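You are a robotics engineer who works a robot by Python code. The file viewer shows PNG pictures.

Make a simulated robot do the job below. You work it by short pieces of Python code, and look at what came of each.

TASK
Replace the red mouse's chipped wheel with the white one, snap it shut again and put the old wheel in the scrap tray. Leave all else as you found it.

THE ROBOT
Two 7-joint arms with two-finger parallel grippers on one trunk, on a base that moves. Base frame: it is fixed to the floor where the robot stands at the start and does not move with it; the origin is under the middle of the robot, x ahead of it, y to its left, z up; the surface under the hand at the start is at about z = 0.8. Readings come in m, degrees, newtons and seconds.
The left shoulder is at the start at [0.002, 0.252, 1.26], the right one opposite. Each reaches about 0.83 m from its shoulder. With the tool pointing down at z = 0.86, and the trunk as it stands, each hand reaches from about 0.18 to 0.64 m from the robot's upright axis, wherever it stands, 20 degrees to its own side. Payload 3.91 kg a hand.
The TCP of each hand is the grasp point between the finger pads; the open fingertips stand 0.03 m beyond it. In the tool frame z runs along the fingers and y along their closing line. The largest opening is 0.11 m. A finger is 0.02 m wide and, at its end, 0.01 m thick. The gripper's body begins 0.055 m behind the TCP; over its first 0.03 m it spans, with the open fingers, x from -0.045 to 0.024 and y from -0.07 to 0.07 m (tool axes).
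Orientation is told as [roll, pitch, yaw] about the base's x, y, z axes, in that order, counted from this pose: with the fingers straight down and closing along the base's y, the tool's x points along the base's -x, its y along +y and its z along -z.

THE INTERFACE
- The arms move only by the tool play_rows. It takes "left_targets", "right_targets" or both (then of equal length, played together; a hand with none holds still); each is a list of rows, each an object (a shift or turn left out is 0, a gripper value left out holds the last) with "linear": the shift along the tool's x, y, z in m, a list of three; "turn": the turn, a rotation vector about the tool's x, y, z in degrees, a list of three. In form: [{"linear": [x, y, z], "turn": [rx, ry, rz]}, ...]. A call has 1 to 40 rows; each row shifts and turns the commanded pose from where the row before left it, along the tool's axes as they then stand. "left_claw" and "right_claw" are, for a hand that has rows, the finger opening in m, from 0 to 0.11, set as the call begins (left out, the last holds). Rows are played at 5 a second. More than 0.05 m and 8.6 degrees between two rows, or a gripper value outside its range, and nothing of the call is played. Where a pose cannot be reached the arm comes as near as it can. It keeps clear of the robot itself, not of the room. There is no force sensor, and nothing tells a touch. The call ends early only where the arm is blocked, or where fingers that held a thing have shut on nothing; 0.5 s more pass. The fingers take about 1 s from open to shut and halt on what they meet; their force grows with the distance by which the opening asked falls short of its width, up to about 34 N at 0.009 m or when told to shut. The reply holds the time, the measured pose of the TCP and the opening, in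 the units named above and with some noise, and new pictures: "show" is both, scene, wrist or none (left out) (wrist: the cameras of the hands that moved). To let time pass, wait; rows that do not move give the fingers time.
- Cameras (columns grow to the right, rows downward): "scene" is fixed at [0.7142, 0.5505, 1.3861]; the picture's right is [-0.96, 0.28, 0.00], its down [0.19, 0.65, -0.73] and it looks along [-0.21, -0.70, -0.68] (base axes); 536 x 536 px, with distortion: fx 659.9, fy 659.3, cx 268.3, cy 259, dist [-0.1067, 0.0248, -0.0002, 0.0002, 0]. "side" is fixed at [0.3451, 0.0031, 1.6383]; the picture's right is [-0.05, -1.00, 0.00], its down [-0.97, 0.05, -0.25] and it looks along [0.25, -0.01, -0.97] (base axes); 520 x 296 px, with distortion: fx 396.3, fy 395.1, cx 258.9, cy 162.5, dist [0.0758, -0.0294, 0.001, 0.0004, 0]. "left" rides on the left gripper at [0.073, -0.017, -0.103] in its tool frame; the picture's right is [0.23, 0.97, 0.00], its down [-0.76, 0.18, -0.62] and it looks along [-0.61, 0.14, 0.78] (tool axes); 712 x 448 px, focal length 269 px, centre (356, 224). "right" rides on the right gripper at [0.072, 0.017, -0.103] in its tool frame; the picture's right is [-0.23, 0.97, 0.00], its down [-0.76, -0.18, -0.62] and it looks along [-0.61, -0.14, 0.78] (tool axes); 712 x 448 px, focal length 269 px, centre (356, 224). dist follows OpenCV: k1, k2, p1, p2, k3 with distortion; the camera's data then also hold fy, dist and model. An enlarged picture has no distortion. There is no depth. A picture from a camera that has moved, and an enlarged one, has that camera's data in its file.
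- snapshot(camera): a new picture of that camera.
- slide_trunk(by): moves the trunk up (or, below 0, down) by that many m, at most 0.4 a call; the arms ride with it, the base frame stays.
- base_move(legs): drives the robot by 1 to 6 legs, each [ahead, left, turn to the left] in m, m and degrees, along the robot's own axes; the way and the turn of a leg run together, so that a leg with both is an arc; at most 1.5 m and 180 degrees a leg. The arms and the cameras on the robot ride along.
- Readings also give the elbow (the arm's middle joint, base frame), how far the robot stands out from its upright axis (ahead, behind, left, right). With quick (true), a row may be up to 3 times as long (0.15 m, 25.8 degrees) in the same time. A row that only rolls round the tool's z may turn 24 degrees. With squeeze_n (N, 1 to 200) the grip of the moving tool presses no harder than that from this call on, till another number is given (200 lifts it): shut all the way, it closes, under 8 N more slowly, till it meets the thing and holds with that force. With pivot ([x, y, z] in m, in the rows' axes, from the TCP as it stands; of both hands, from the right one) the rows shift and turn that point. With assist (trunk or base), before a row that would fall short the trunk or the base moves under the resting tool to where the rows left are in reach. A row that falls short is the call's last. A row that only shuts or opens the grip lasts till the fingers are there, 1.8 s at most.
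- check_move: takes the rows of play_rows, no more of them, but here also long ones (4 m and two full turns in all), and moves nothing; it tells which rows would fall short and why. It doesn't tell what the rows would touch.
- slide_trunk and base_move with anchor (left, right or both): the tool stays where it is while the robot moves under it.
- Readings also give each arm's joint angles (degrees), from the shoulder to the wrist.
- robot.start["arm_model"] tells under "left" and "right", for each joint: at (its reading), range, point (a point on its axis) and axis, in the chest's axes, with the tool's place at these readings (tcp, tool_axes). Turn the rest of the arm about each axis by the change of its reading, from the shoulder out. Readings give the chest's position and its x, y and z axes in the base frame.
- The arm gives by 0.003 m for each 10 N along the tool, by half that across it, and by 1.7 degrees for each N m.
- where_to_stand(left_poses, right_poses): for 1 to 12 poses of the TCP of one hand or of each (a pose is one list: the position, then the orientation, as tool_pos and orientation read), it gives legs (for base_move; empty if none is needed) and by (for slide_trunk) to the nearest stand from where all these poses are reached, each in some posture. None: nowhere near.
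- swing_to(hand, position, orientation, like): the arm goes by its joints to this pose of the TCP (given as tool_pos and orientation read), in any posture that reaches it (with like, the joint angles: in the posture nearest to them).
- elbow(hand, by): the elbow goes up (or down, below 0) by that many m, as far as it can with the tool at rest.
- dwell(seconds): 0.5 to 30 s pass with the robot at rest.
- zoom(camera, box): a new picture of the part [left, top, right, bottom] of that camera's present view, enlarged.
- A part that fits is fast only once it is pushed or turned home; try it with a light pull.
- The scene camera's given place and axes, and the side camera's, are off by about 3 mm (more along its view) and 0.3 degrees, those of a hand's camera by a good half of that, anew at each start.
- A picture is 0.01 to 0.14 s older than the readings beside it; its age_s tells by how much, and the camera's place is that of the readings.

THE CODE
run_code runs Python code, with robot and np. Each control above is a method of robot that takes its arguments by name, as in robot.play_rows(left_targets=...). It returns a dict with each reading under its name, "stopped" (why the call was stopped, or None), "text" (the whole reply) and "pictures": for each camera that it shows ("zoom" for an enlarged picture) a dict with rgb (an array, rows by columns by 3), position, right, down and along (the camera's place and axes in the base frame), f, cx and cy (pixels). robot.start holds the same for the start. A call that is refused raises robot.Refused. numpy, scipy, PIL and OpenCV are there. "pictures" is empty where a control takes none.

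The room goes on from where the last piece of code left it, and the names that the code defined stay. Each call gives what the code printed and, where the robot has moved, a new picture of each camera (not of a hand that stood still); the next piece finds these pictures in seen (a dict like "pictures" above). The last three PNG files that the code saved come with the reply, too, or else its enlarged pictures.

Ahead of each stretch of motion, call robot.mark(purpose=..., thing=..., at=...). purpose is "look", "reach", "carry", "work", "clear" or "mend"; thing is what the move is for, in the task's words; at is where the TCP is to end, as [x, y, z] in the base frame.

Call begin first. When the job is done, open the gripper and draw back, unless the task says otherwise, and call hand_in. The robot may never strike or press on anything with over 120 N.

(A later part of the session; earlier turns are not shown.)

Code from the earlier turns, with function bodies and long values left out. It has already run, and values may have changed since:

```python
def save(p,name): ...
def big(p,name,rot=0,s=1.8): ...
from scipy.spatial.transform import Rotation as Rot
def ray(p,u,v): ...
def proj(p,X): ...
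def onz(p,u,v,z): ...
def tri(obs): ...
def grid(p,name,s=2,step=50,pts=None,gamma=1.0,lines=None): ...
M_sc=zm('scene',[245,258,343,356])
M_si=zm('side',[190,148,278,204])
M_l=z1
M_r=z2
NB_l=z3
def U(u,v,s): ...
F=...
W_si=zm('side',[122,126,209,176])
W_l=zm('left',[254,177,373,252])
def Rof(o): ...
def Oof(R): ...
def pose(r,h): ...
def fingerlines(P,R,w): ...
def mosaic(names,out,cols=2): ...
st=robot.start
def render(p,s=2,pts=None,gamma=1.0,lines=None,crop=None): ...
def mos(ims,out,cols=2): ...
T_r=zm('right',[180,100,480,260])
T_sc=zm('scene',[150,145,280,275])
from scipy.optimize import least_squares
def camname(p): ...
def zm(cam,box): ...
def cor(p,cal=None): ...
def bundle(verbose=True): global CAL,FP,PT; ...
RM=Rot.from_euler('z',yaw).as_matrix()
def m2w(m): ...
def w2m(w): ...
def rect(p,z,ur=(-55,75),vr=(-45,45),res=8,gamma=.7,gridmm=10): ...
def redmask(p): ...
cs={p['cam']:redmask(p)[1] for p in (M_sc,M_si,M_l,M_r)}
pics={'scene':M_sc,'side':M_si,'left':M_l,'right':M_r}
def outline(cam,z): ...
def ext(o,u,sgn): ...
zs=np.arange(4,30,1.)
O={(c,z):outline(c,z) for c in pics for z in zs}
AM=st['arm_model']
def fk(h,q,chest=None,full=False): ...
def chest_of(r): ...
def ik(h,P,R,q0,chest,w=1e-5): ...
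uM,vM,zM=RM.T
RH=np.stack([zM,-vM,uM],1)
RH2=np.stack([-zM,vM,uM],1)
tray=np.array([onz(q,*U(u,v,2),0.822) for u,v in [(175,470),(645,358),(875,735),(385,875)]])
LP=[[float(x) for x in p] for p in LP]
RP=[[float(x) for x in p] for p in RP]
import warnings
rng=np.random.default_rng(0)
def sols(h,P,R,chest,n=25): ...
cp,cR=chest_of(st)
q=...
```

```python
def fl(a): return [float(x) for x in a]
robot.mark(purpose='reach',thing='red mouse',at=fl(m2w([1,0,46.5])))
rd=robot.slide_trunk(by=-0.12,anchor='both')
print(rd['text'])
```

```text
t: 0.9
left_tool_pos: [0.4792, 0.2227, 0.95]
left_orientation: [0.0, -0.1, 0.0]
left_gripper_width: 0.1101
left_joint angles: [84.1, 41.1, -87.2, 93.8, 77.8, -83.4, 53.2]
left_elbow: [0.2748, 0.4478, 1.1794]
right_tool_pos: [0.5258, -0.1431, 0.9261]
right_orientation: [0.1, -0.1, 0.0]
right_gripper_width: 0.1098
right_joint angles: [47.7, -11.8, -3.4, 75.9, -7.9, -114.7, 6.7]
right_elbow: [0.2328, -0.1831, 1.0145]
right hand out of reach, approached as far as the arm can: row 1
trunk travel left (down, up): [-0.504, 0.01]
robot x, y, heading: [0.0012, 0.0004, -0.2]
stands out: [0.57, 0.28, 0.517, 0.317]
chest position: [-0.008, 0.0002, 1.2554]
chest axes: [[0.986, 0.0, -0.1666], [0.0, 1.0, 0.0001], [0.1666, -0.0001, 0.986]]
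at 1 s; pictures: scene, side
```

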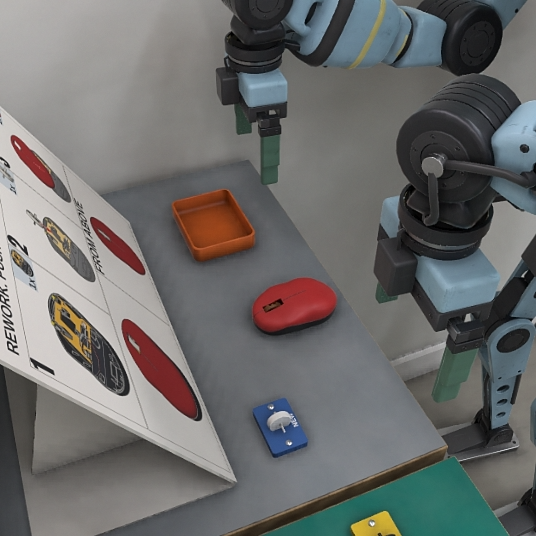

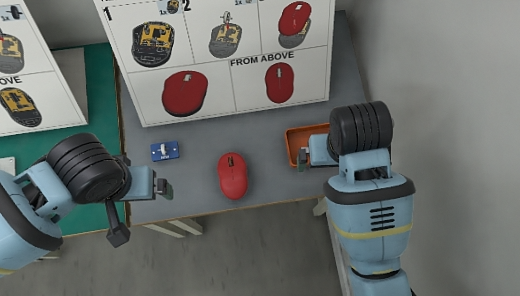

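```python
from scipy.spatial.transform import Slerp
CMD={h:pose(rd,h) for h in('left','right')}
def rows_of(P0,R0_,poses):
    rows=[];P,R=P0,R0_
    for Pn,Rn in poses:
        rows.append({'linear':fl(R.T@(Pn-P)),'turn':fl(Rot.from_matrix(R.T@Rn).as_rotvec(degrees=True))});P,R=Pn,Rn
    return rows
def ease(n,k=1.0):
    t=np.arange(1,n+1)/n; return (1-k)*t+k*(3*t**2-2*t**3)
def rint(Ra,Rb,s): return Ra@Rot.from_rotvec(Rot.from_matrix(Ra.T@Rb).as_rotvec()*s).as_matrix()
def bez(ps,s):
    ps=[np.array(p,float) for p in ps]
    while len(ps)>1: ps=[a+(b-a)*s for a,b in zip(ps,ps[1:])]
    return ps[0]
def path(h,pts,Rb,n,k=1.0,start=None,rs=(0,1)):
    P,R=start or CMD[h]
    return [(bez([P]+list(pts),s),rint(R,Rb,float(np.clip((s-rs[0])/(rs[1]-rs[0]),0,1)))) for s in ease(n,k)]
def handpts(P,R,w=0.11):
    L=[(x,y*(w/2+.01),.03) for x in(-.01,.01) for y in(-1,1)]+[(x,y,z) for x in(-.045,.024) for y in(-.07,.07) for z in(-.055,-.11)]+[(.09,0,-.103)]
    return P+np.array(L)@R.T
Rl=Rof([0,0,6.25])
Pr=m2w([-75,0,18+100])
pr=path('right',[Pr],RH,26,k=0.4)
ch=chest_of(rd);q=np.array(rd['right_joint angles'])
for P,R in pr:
    q,e=ik('right',P,R,q,ch,2e-5)
    print(P.round(3),q.round(),round(e*1000,1),handpts(P,R)[:,2].min().round(3))
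rr=rows_of(*CMD['right'],pr)
print(max(np.linalg.norm(r['turn']) for r in rr))
print(robot.check_move(right_targets=rr)['text'])
```

```text
[ 0.524 -0.138  0.926] [  47.  -13.   -1.   77.   -7. -114.    9.] 0.0 0.892
[ 0.522 -0.133  0.926] [  47.  -14.    1.   78.   -6. -114.   11.] 0.0 0.888
[ 0.519 -0.127  0.925] [  46.  -16.    4.   79.   -5. -114.   14.] 0.0 0.884
[ 0.516 -0.121  0.925] [  45.  -17.    7.   81.   -4. -113.   17.] 0.0 0.879
[ 0.513 -0.114  0.925] [  44.  -19.   10.   82.   -3. -112.   20.] 0.0 0.875
[ 0.51  -0.107  0.925] [  43.  -21.   13.   84.   -1. -111.   23.] 0.0 0.871
[ 0.507 -0.1    0.924] [  41.  -23.   16.   87.    1. -110.   26.] 0.0 0.867
[ 0.504 -0.092  0.924] [  39.  -23.   16.   89.    6. -108.   32.] 0.0 0.863
[ 0.5   -0.084  0.924] [  36.  -23.   16.   91.   11. -105.   38.] 0.0 0.86
[ 0.497 -0.076  0.923] [  33.  -23.   15.   94.   16. -101.   44.] 0.0 0.858
[ 0.493 -0.067  0.923] [ 29. -23.  14.  96.  21. -97.  50.] 0.0 0.857
[ 0.489 -0.059  0.922] [ 26. -23.  13.  98.  26. -91.  55.] 0.0 0.857
[ 0.486 -0.05   0.922] [ 22. -23.  11. 100.  30. -85.  60.] 0.0 0.857
[ 0.482 -0.042  0.922] [ 18. -23.   9. 101.  33. -78.  65.] 0.0 0.859
[ 0.478 -0.033  0.921] [ 14. -23.   6. 103.  36. -70.  70.] 0.0 0.861
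[ 0.475 -0.025  0.921] [ 10. -23.   3. 103.  39. -62.  74.] 0.0 0.862
[ 0.471 -0.016  0.921] [  7. -23.   1. 103.  41. -54.  77.] 0.0 0.859
[ 0.468 -0.008  0.92 ] [  4. -23.  -3. 103.  42. -45.  81.] 0.0 0.857
[ 0.464 -0.001  0.92 ] [  2. -23.  -6. 102.  44. -36.  84.] 0.0 0.857
[0.461 0.007 0.92 ] [ -0. -23.  -9. 101.  45. -27.  87.] 0.0 0.857
[0.458 0.014 0.919] [ -2. -23. -12.  99.  46. -19.  91.] 0.0 0.858
[0.455 0.021 0.919] [ -2. -23. -15.  98.  45. -11.  95.] 0.0 0.861
[0.452 0.027 0.919] [ -3. -23. -18.  96.  34.  -3. 110.] 0.1 0.863
[0.45  0.033 0.918] [ -3. -23. -20.  94.  66.   4.  82.] 0.2 0.866
[0.448 0.038 0.918] [ -2. -22. -24.  92.  66.  12.  87.] 0.0 0.87
[0.446 0.043 0.918] [ -1. -22. -26.  90.  65.  18.  91.] 0.0 0.873
8.09270081453172
right hand would fall short: row 21, 22, 23, 24, 25, 26 (row 21: the arm would meet the robot's body; short by 0.008 m and 7.0 degrees; another posture of the arm reaches the last pose; with assist the robot looks for a place from which the rows are in reach)
at 1 s; pictures: scene, side
```

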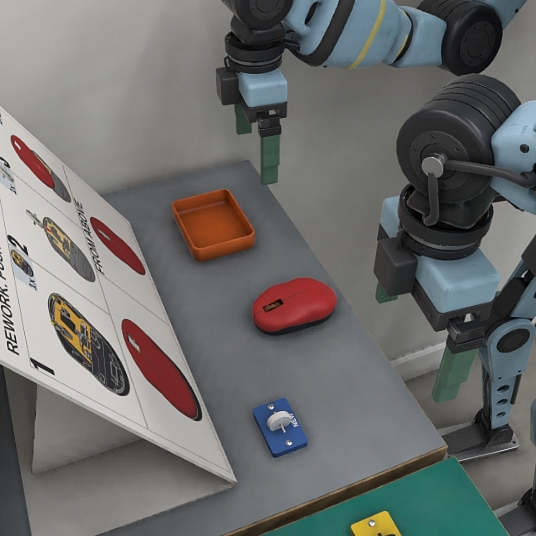

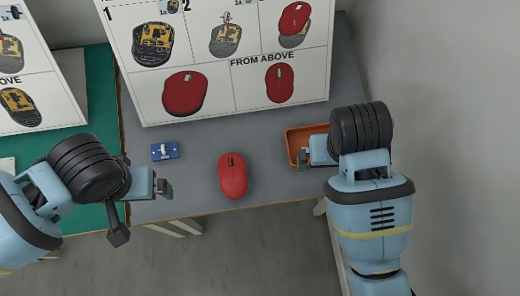

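```python
for like in ([42,6,-72,92,-55,-64,-90],[35,2,-62,92,112,55,85]):
    qg,e=ik('right',Pr,RH,np.array(like,float),ch,1e-5);print(qg.round(),e)
    q0=np.array(rd['right_joint angles'])
    for s in np.linspace(0,1,11):
        P,R,pts=fk('right',q0+(qg-q0)*s,ch,True);hp=handpts(P,R)
        print(P.round(3),R[:,2].round(2),hp[:,2].min().round(3),w2m(hp)[:,0].max().round(),pts[3].round(2))
```

```text
[ 36.   8. -78.  90. -63. -69. -88.] 5.451448282360434e-07
[ 0.525 -0.144  0.926] [ 0. -0. -1.] 0.896 36.0 [ 0.24 -0.18  1.01]
[ 0.538 -0.152  0.927] [ 0.13 -0.17 -0.98] 0.884 40.0 [ 0.23 -0.19  1.01]
[ 0.548 -0.154  0.93 ] [ 0.26 -0.32 -0.91] 0.876 55.0 [ 0.23 -0.2   1.  ]
[ 0.557 -0.15   0.936] [ 0.4  -0.43 -0.81] 0.874 63.0 [ 0.22 -0.21  1.  ]
[ 0.562 -0.139  0.943] [ 0.54 -0.49 -0.69] 0.875 78.0 [ 0.21 -0.21  0.99]
[ 0.562 -0.12   0.949] [ 0.67 -0.5  -0.54] 0.878 86.0 [ 0.21 -0.22  0.98]
[ 0.556 -0.095  0.952] [ 0.79 -0.46 -0.4 ] 0.885 84.0 [ 0.2  -0.23  0.98]
[ 0.542 -0.064  0.951] [ 0.89 -0.38 -0.27] 0.888 70.0 [ 0.19 -0.24  0.97]
[ 0.52  -0.029  0.945] [ 0.96 -0.24 -0.15] 0.881 44.0 [ 0.18 -0.25  0.97]
[0.488 0.008 0.934] [ 1.   -0.08 -0.06] 0.876 5.0 [ 0.17 -0.26  0.96]
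[0.446 0.043 0.918] [ 0.99  0.11 -0.  ] 0.873 -45.0 [ 0.16 -0.27  0.96]
[ 26.   5. -66.  90. 109.  59.  88.] 3.9199391690936544e-07
[ 0.525 -0.144  0.926] [ 0. -0. -1.] 0.896 36.0 [ 0.24 -0.18  1.01]
[ 0.562 -0.091  0.924] [ 0.26  0.17 -0.95] 0.881 60.0 [ 0.23 -0.19  1.  ]
[ 0.581 -0.029  0.936] [ 0.44  0.39 -0.81] 0.881 78.0 [ 0.22 -0.19  1.  ]
[0.581 0.031 0.958] [ 0.54  0.59 -0.6 ] 0.893 85.0 [ 0.21 -0.2   0.99]
[0.568 0.08  0.986] [ 0.58  0.74 -0.35] 0.916 80.0 [ 0.2  -0.21  0.98]
[0.547 0.11  1.014] [ 0.6   0.79 -0.1 ] 0.945 63.0 [ 0.19 -0.22  0.97]
[0.526 0.121 1.032] [0.64 0.76 0.12] 0.943 44.0 [ 0.17 -0.22  0.96]
[0.509 0.116 1.035] [0.72 0.65 0.26] 0.926 34.0 [ 0.16 -0.23  0.95]
[0.495 0.098 1.017] [0.83 0.49 0.29] 0.911 22.0 [ 0.15 -0.24  0.95]
[0.476 0.072 0.976] [0.93 0.3  0.19] 0.894 -1.0 [ 0.13 -0.25  0.94]
[0.446 0.043 0.918] [ 0.99  0.11 -0.  ] 0.873 -45.0 [ 0.12 -0.25  0.94]
at 1 s; pictures: none, as the robot has not moved
```

```python
robot.mark(purpose='reach',thing="red mouse's base",at=fl(Pr))
assert np.allclose(Rof([173.75,90,0]),RH,atol=1e-6)
rd=robot.swing_to(hand='right',position=fl(Pr),orientation=[173.75,90,0],like=[36,8,-78,90,-63,-69,-88])
print(rd['text'])
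```

```text
t: 4.0
left_tool_pos: [0.4804, 0.2269, 0.9474]
left_orientation: [-0.2, 0.1, 0.2]
left_gripper_width: 0.1101
left_joint angles: [84.2, 41.1, -87.1, 93.7, 77.9, -83.5, 53.1]
left_elbow: [0.2749, 0.4512, 1.1792]
right_tool_pos: [0.4444, 0.0502, 0.9197]
right_orientation: [68.6, 89.9, -104.5]
right_gripper_width: 0.1098
right_joint angles: [36.7, 8.1, -78.7, 89.9, -62.7, -69.6, -87.8]
right_elbow: [0.1703, -0.2686, 0.9551]
trunk travel left (down, up): [-0.504, 0.01]
robot x, y, heading: [0.0013, 0.0008, -0.2]
stands out: [0.532, 0.28, 0.522, 0.328]
chest position: [-0.0066, 0.0059, 1.2543]
chest axes: [[0.9857, -0.0001, -0.1686], [-0.0006, 1.0, -0.0039], [0.1686, 0.004, 0.9857]]
at 4 s; pictures: scene, right, left, side
```

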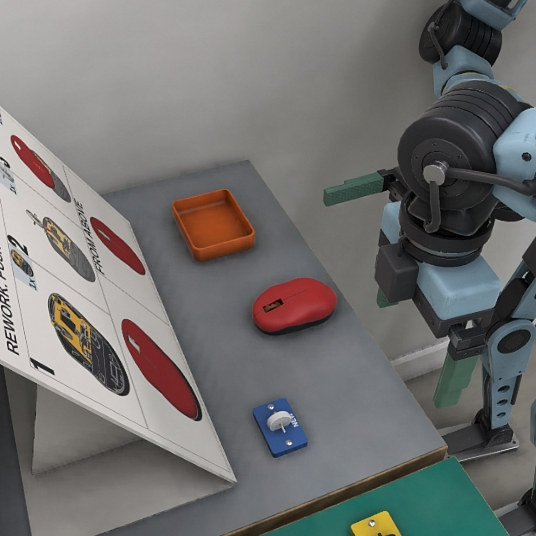

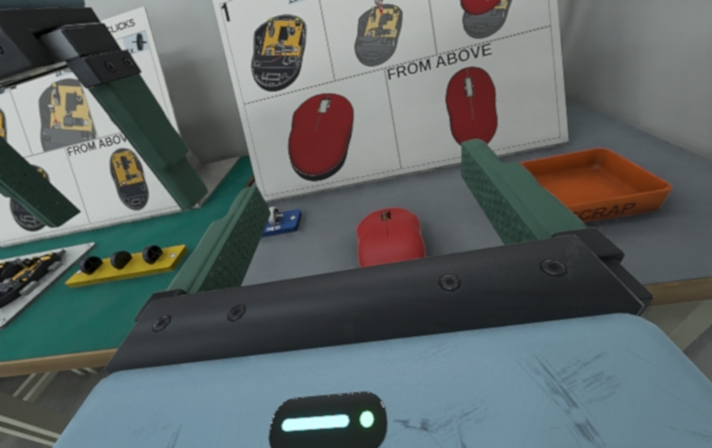

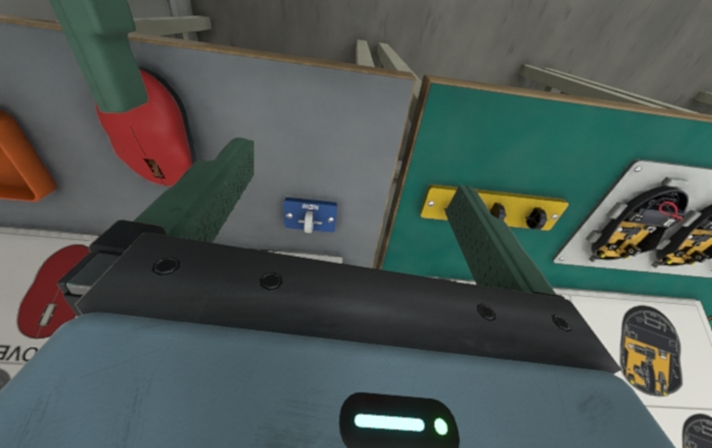

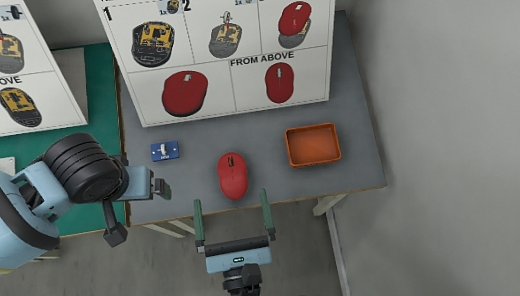

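```python
rd1=rd
K1=zm('right',[330,190,449,265]);K2=zm('right',[230,170,349,245]);K3=zm('right',[500,100,619,175]);K4=zm('side',[180,180,290,245])
mos([render(p,1,gamma=.7) for p in (K1,K2,K3)]+[render(cor(K4),1.36,gamma=.7,lines=fingerlines(*pose(rd,'right'),0.1116))],'a.png')
robot.mark(purpose='reach',thing="red mouse's base",at=fl(m2w([-75,0,30])))
rd=robot.slide_trunk(by=-0.09,anchor='left')
print(rd['text'])
```

```text
t: 5.7
left_tool_pos: [0.4802, 0.2226, 0.9526]
left_orientation: [0.0, 0.0, 0.1]
left_gripper_width: 0.1101
left_joint angles: [84.5, 41.2, -86.2, 94.1, 77.9, -84.4, 53.1]
left_elbow: [0.2742, 0.4484, 1.1812]
right_tool_pos: [0.4439, 0.0597, 0.9194]
right_orientation: [-111.3, 89.5, 75.1]
right_gripper_width: 0.1098
right_joint angles: [36.3, 5.6, -78.0, 87.9, -63.9, -69.4, -87.9]
right_elbow: [0.1697, -0.2535, 0.9515]
trunk travel left (down, up): [-0.503, 0.012]
robot x, y, heading: [0.0012, 0.0004, -0.2]
stands out: [0.533, 0.28, 0.518, 0.32]
chest position: [-0.0064, -0.0004, 1.2532]
chest axes: [[0.9849, -0.0001, -0.1734], [0.0001, 1.0, 0.0001], [0.1734, -0.0001, 0.9849]]
stopped: the arm was blocked; the commanded pose is now the measured one
the right hand was carried 0.01 m aside
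at 6 s; pictures: scene, right, left, side, a.png
```

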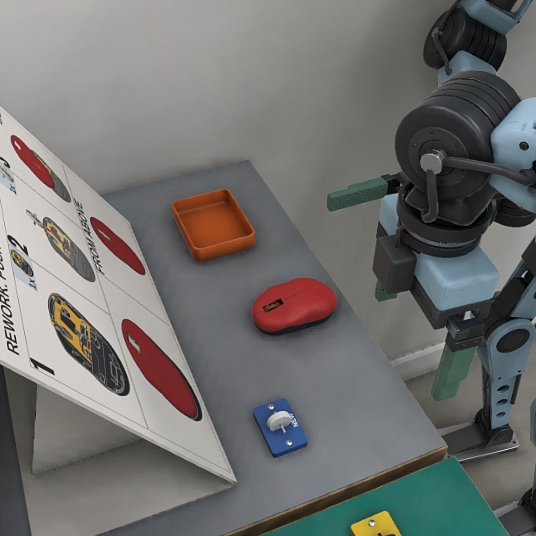

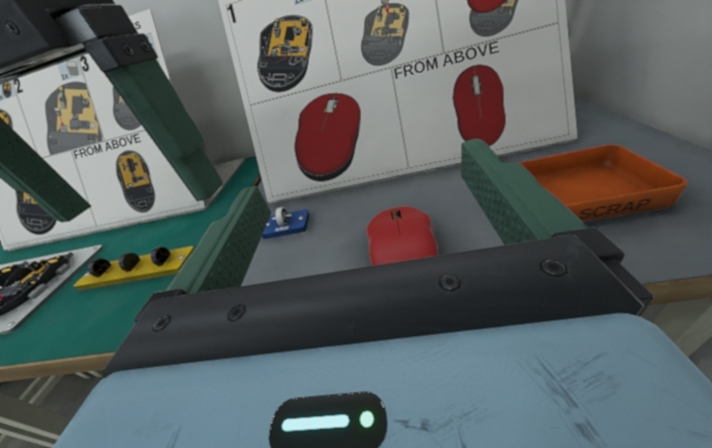

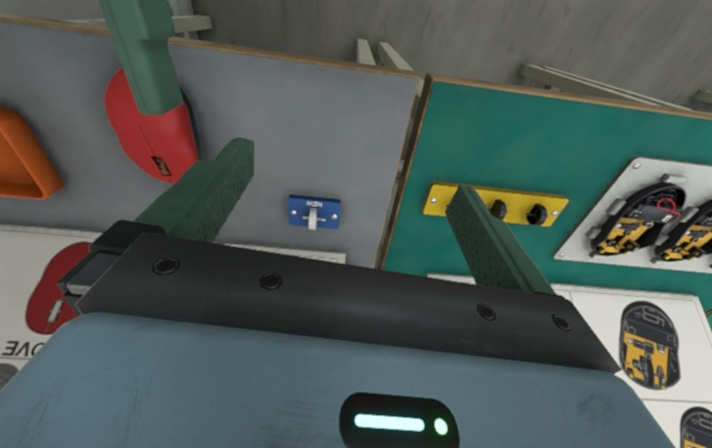

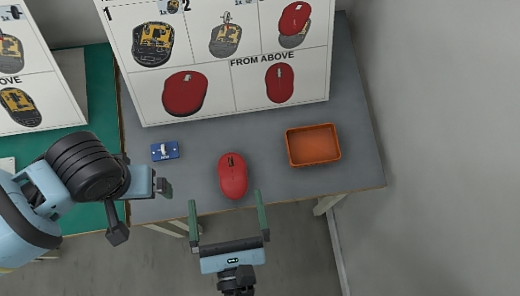

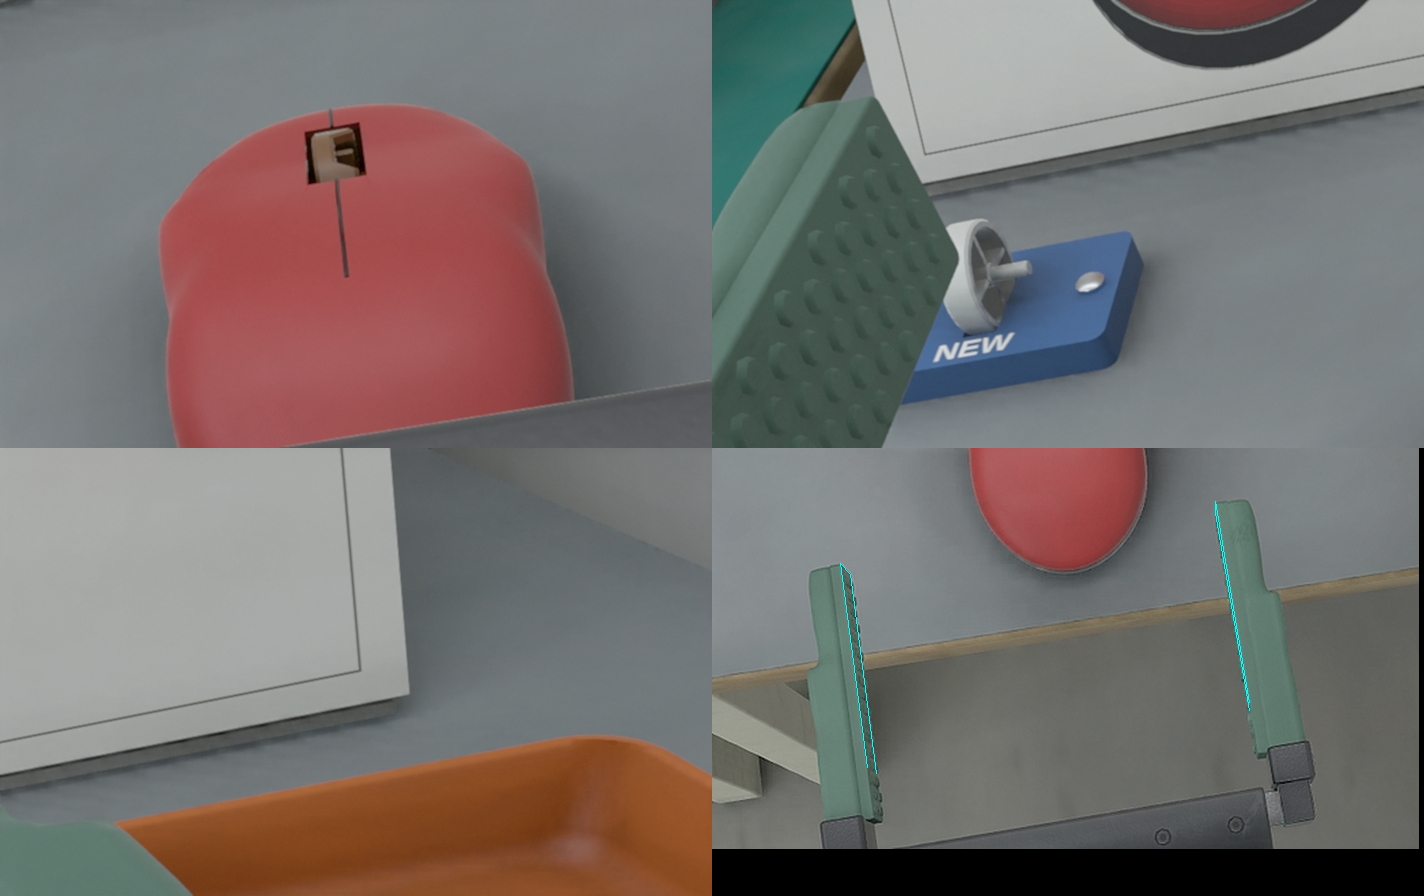

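```python
Wa=zm('side',[290,180,420,296]);Wb=zm('scene',[370,320,470,420])
render(Wa,2,gamma=.7).save('a.png');render(Wb,1.5,gamma=.7).save('b.png')
Wc=zm('scene',[330,0,536,206]);render(Wc,1.5,gamma=.7).save('c.png')
```

```text
at 6 s; pictures: a.png, b.png, c.png
```

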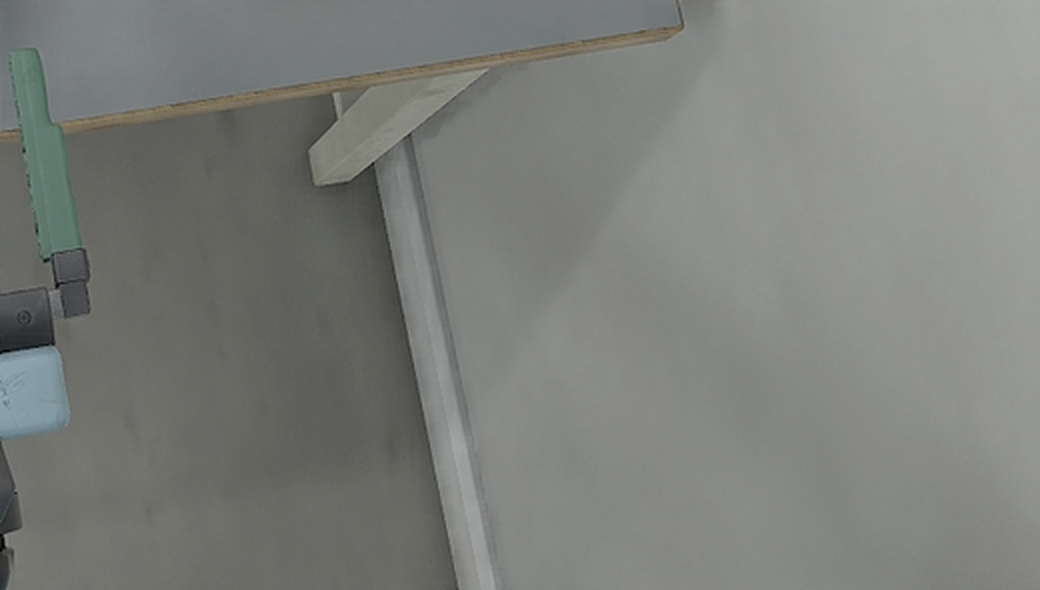

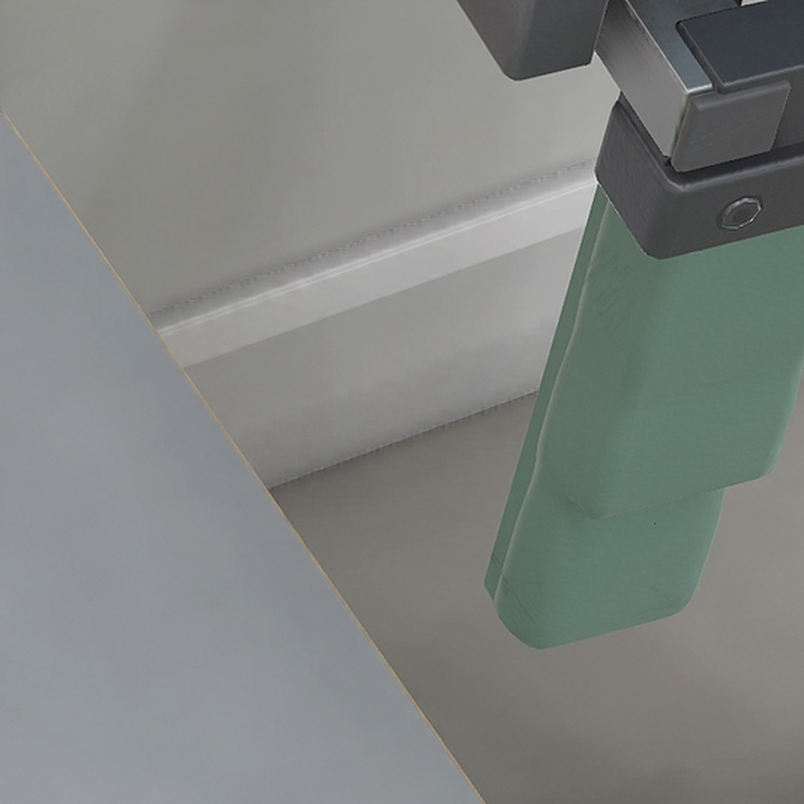

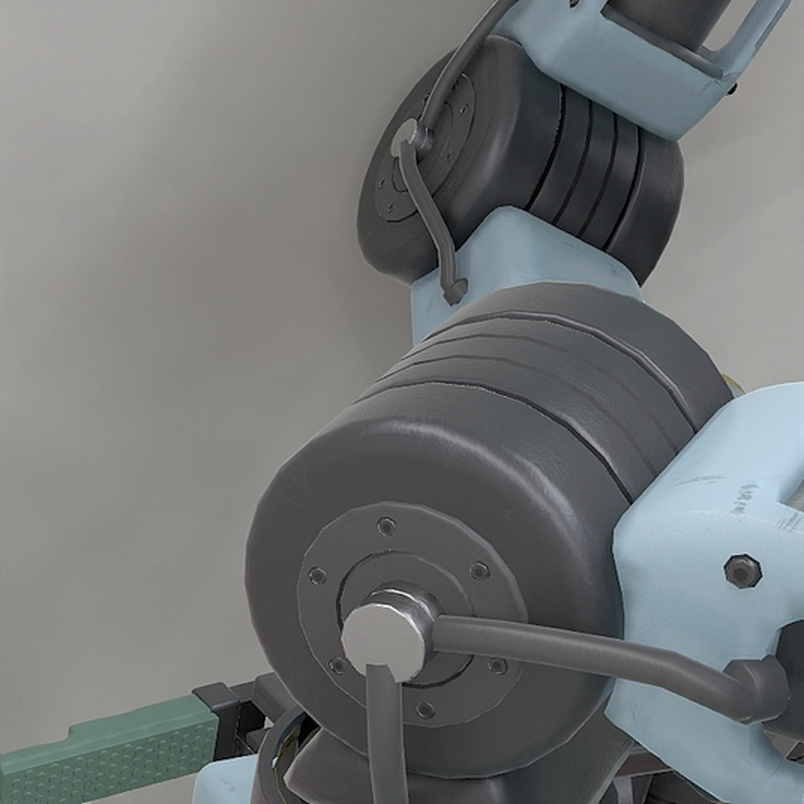

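```python
for z in (0,):
    print('foot',[w2m(onz(cor(Wa),*U(u,v,2),z)).round() for u,v in((374,166),(457,588))],[w2m(onz(cor(Wb),*U(u,v,1.5),z)).round() for u,v in((272,488),(538,391))])
for z in (0.06,.08,.1,.12):
    print('top',z,[w2m(onz(cor(Wa),*U(u,v,2),z)).round() for u,v in((413,137),(503,588))],[w2m(onz(cor(Wb),*U(u,v,1.5),z)).round() for u,v in((150,313),(594,156))])
for r_ in (st,rd1,rd): print(w2m(r_['right_elbow']),r_['stands out'])
print('shoulder',w2m([0.012,-0.317,1.25]))
```

```text
foot [array([ -10., -330., -800.]), array([-338., -329., -800.])] [array([-471., -327., -800.]), array([-573., -327., -800.])]
top 0.06 [array([   1., -353., -740.]), array([-338., -351., -740.])] [array([-439., -367., -740.]), array([-609., -368., -740.])]
top 0.08 [array([  -1., -349., -720.]), array([-336., -347., -720.])] [array([-429., -355., -720.]), array([-596., -355., -720.])]
top 0.1 [array([  -3., -345., -700.]), array([-334., -343., -700.])] [array([-419., -342., -700.]), array([-584., -342., -700.])]
top 0.12 [array([  -5., -341., -680.]), array([-332., -339., -680.])] [array([-408., -329., -680.]), array([-571., -329., -680.])]
[-314.1254 -199.7231  228.    ] [0.57, 0.28, 0.51, 0.317]
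[-382.7105 -279.4302  155.1   ] [0.532, 0.28, 0.522, 0.328]
[-381.6631 -264.3546  151.5   ] [0.533, 0.28, 0.518, 0.32]
shoulder [-545.3388 -310.3089  450.    ]
at 6 s; pictures: none, as the robot has not moved
```

```python
robot.mark(purpose='mend',thing="red mouse's base",at=[0.444,0.13,0.919])
rd=robot.base_move(legs=[[0,0.07,0]])
print(rd['text']);print(w2m(rd['right_elbow']))
```

```text
t: 7.4
left_tool_pos: [0.4803, 0.2917, 0.9537]
left_orientation: [0.0, 0.0, 0.0]
left_gripper_width: 0.1101
left_joint angles: [84.4, 41.2, -86.2, 94.1, 77.9, -84.4, 53.1]
left_elbow: [0.2745, 0.5179, 1.1765]
right_tool_pos: [0.4437, 0.1293, 0.9195]
right_orientation: [-107.8, 89.4, 78.6]
right_gripper_width: 0.1098
right_joint angles: [36.3, 5.6, -78.0, 87.9, -63.8, -69.4, -87.9]
right_elbow: [0.166, -0.1866, 0.9542]
trunk travel left (down, up): [-0.503, 0.012]
robot x, y, heading: [-0.0031, 0.07, -0.0]
stands out: [0.533, 0.28, 0.519, 0.319]
chest position: [-0.0057, 0.069, 1.254]
chest axes: [[0.9849, -0.001, -0.1734], [0.0009, 1.0, -0.0005], [0.1734, 0.0003, 0.9849]]
[-378.0579 -197.4495  154.2   ]
at 7 s; pictures: scene, right, left, side
```

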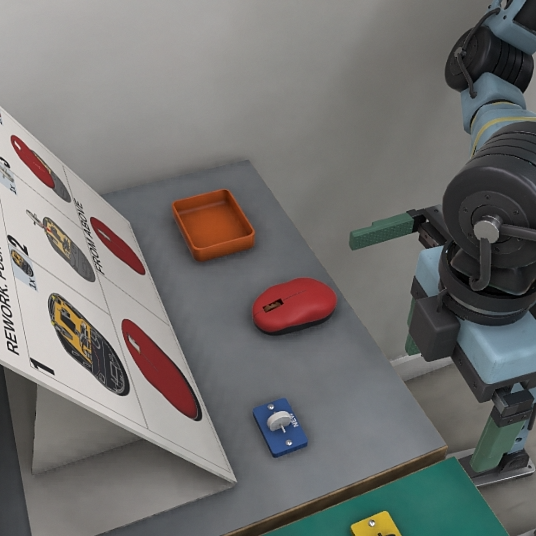

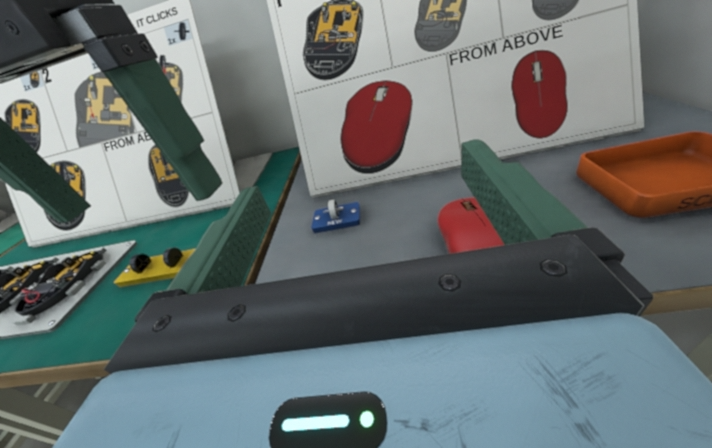

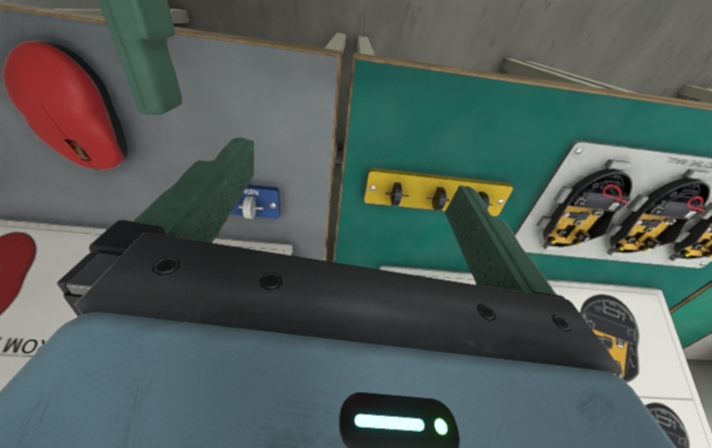

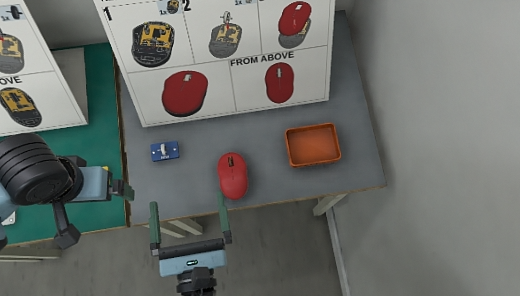

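```python
rd2=rd
NB_l2=zm('left',[520,170,639,255]);K5=zm('right',[280,175,399,250]);K6=zm('left',[0,35,200,175]);K7=zm('right',[100,0,219,75])
mos([render(p,1,gamma=.6) for p in (NB_l2,K5,K6,K7)],'a.png')
robot.mark(purpose='reach',thing="red mouse's base",at=[0.444,0.13,0.85])
rd=robot.slide_trunk(by=-0.07)
print(rd['text']);print(w2m(rd['right_elbow']))
```

```text
t: 8.8
left_tool_pos: [0.4823, 0.2922, 0.8845]
left_orientation: [0.2, -0.3, 0.1]
left_gripper_width: 0.1101
left_joint angles: [74.2, 39.7, -55.1, 104.8, 62.9, -103.6, 52.7]
left_elbow: [0.2781, 0.5158, 1.0151]
right_tool_pos: [0.4436, 0.1288, 0.8511]
right_orientation: [-118.9, 89.6, 67.6]
right_gripper_width: 0.1098
right_joint angles: [29.6, 1.1, -61.3, 94.7, -79.1, -55.7, -98.0]
right_elbow: [0.1065, -0.1629, 0.8441]
trunk travel left (down, up): [-0.433, 0.082]
robot x, y, heading: [-0.0031, 0.0701, -0.0]
stands out: [0.533, 0.28, 0.524, 0.319]
chest position: [0.0356, 0.0694, 1.1802]
chest axes: [[0.9198, -0.0008, -0.3923], [0.0009, 1.0, 0.0001], [0.3923, -0.0005, 0.9198]]
[-434.6241 -167.4127   44.1   ]
at 9 s; pictures: scene, right, left, side, a.png
```

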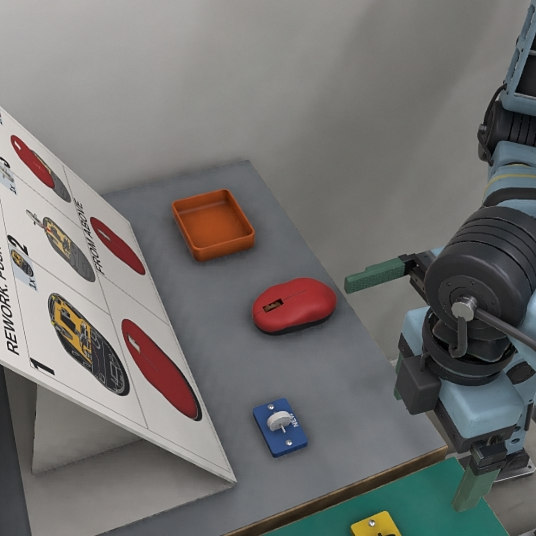

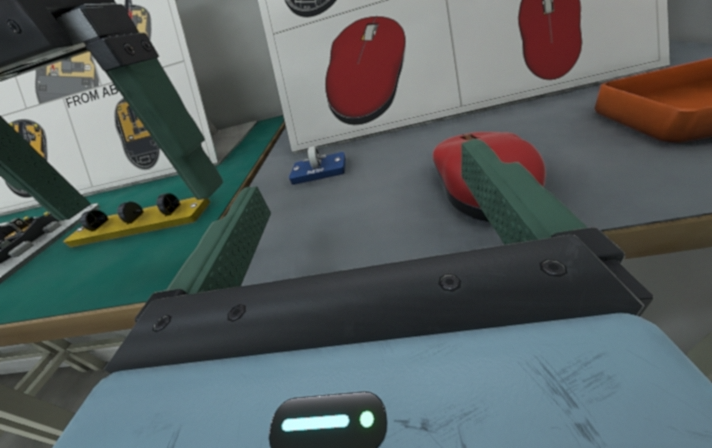

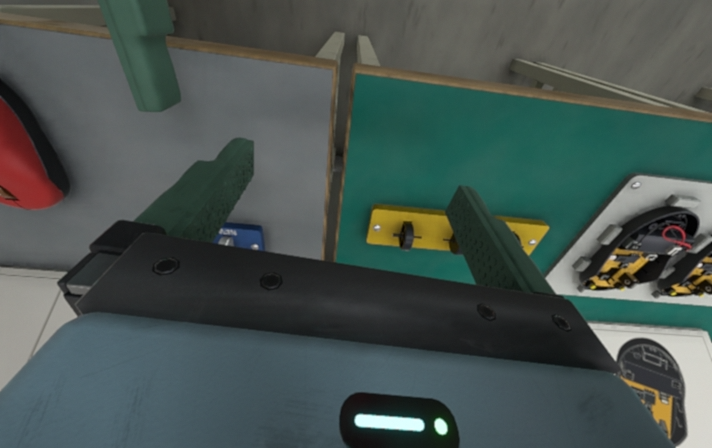

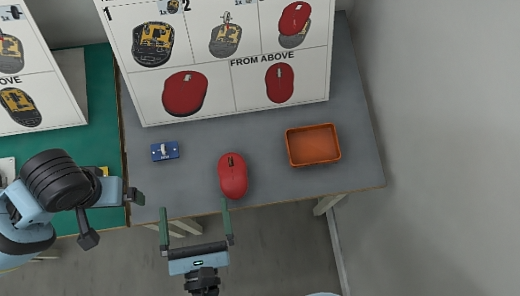

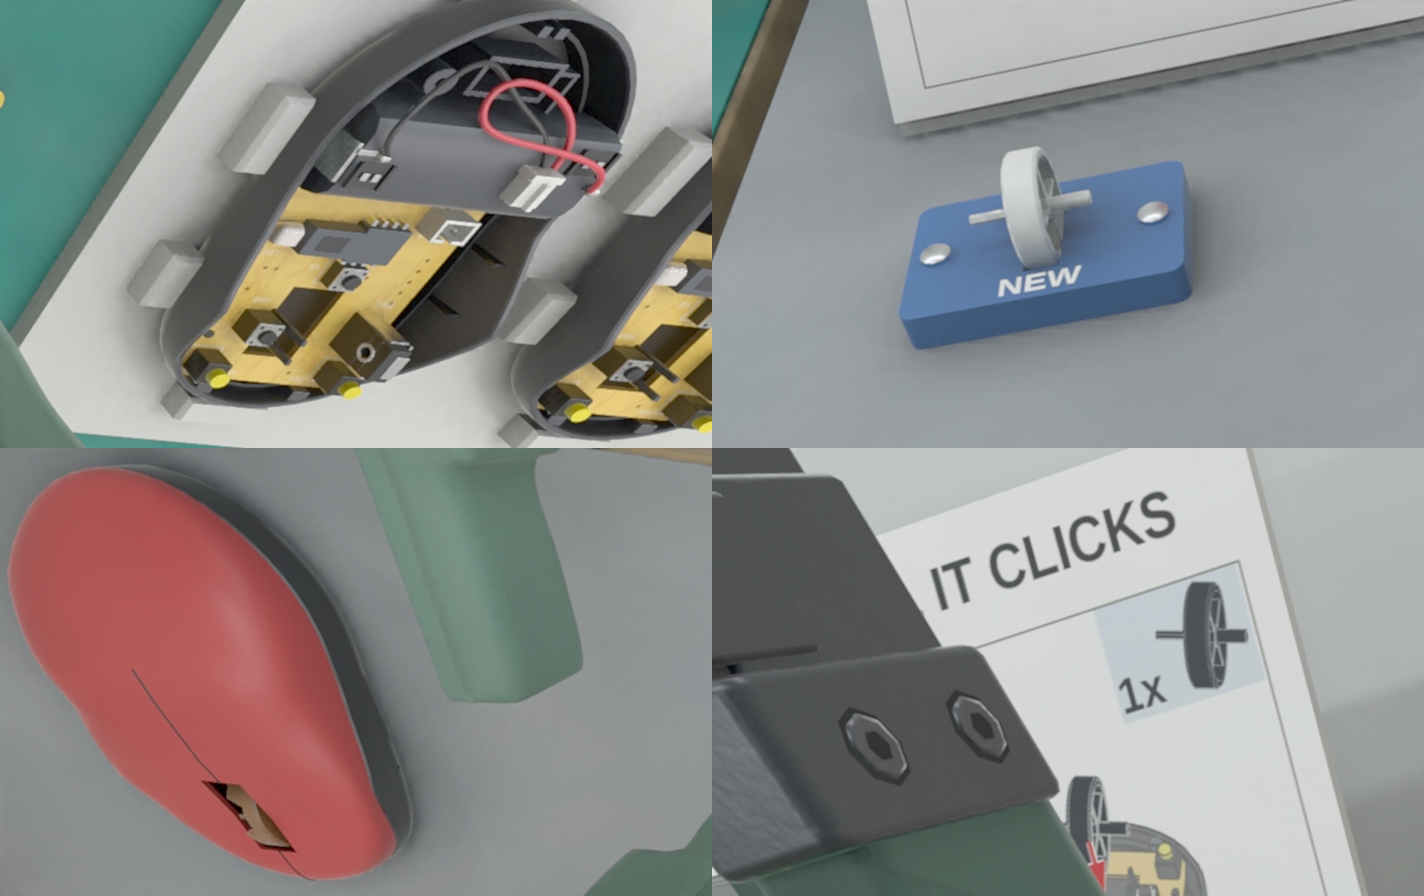

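```python
rd3=rd
F['groove_end']+=[(K1,346.5,276),(K6,133,670-448)]
F['slot_RL']+=[(K1,308,184),(K6,241,783-448)]
F['slot_RR']+=[(K1,366,175),(K6,202,781-448)]
F['slot_FL']+=[(K1,305,132),(K6,295,850-448)]
F['slot_FR']+=[(K1,359,123),(K6,258,848-448)]
F['scrR']+=[(K2,1090-712,282),(K5,1152.5-712,212)]
F['scrL']+=[(K5,935-712,254)]
F['hex']+=[(K5,970-712,219)]
F['brdLi']+=[(K2,925-712,154),(K5,924.5-712,87)]
F['brdL']+=[(K5,896-712,124)]
F['brdR']+=[(K3,409,694-448)]
F['brdRi']+=[(K3,360,670-448)]
F['thick']=[(K5,1089-712,197),(K2,1029-712,267),(W_l,*U(436,392,1.5)),(W_si,*U(558,267,2))]
bundle()
NB_l3=zm('left',[555,225,674,300]);render(NB_l3,2,gamma=.55).save('a.png');render(NB_l2,2,gamma=.55).save('b.png');render(NB_l,2,gamma=.55).save('c.png')
```

```text
groove_end left [-0.5841  0.4973]
groove_end left [ 0.4626 -0.5108]
slot_RL left [-0.4284  0.4331]
slot_RR left [-0.5644  0.5292]
slot_RR left [ 0.303  -0.6106]
slot_FL left [-0.5428  0.4175]
slot_FL right [0.4305 0.0152]
slot_FL left [0.9056 0.1669]
slot_FR left [-0.8747  0.4151]
slot_FR right [ 0.4308 -0.1767]
slot_FR left [ 1.1007 -0.3137]
brdL left [-0.5817 -0.2407]
brdL right [-0.8648  0.0579]
brdLi right [1.2046 0.0061]
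brdLi right [-1.2611 -0.0019]
brdR scene [0.428  0.3521]
scrR right [1.0918 0.0748]
scrR right [-1.2291 -0.0512]
scrL left [-0.4382 -0.3144]
scrL right [-0.6945  0.021 ]
hex right [-0.7894  0.1631]
thick right [-1.109  -0.2642]
thick right [ 1.0272 -0.0442]
fing left left [ 0.9502 -0.0367]
fing left left [0.7869 0.0669]
fing right right [ 0.4745 -0.1864]
fing right right [ 0.4689 -0.2555]
fing right scene [-0.4278 -0.0992]
cost 135.11304064875856 FP [-0.2995  0.8626 -0.3675]
scene [0.9071 2.9253 0.7172] [-0.1203 -0.0183  0.0245]
side [-3.3465  0.3266 -0.6857] [ 0.28    0.02   -0.0973]
left [-1.7652  0.7966  2.5231] [-0.0838  0.0927  0.1357]
right [ 0.2636 -0.6445  0.0036] [ 0.0392 -0.0707 -0.1758]
groove_end [0.5203 0.051  0.8352]
slot_RL [0.5498 0.0589 0.8294]
slot_RR [0.5508 0.0495 0.8294]
slot_FL [0.5721 0.0613 0.8237]
slot_FR [0.573  0.0517 0.8239]
tab_R [ 0.5008 -0.2774  0.7985]
tab_L [0.4426 0.2663 0.8001]
grn [0.441  0.2805 0.8004]
brdL [0.6551 0.2478 0.8058]
brdLi [0.659  0.2395 0.8125]
brdR [ 0.7005 -0.1682  0.8069]
brdRi [ 0.7027 -0.1587  0.8126]
scrR [0.6003 0.1769 0.8099]
scrL [0.5956 0.2223 0.8093]
hex [0.5973 0.2131 0.8156]
thick [0.5996 0.1883 0.8162]
at 9 s; pictures: a.png, b.png, c.png
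```

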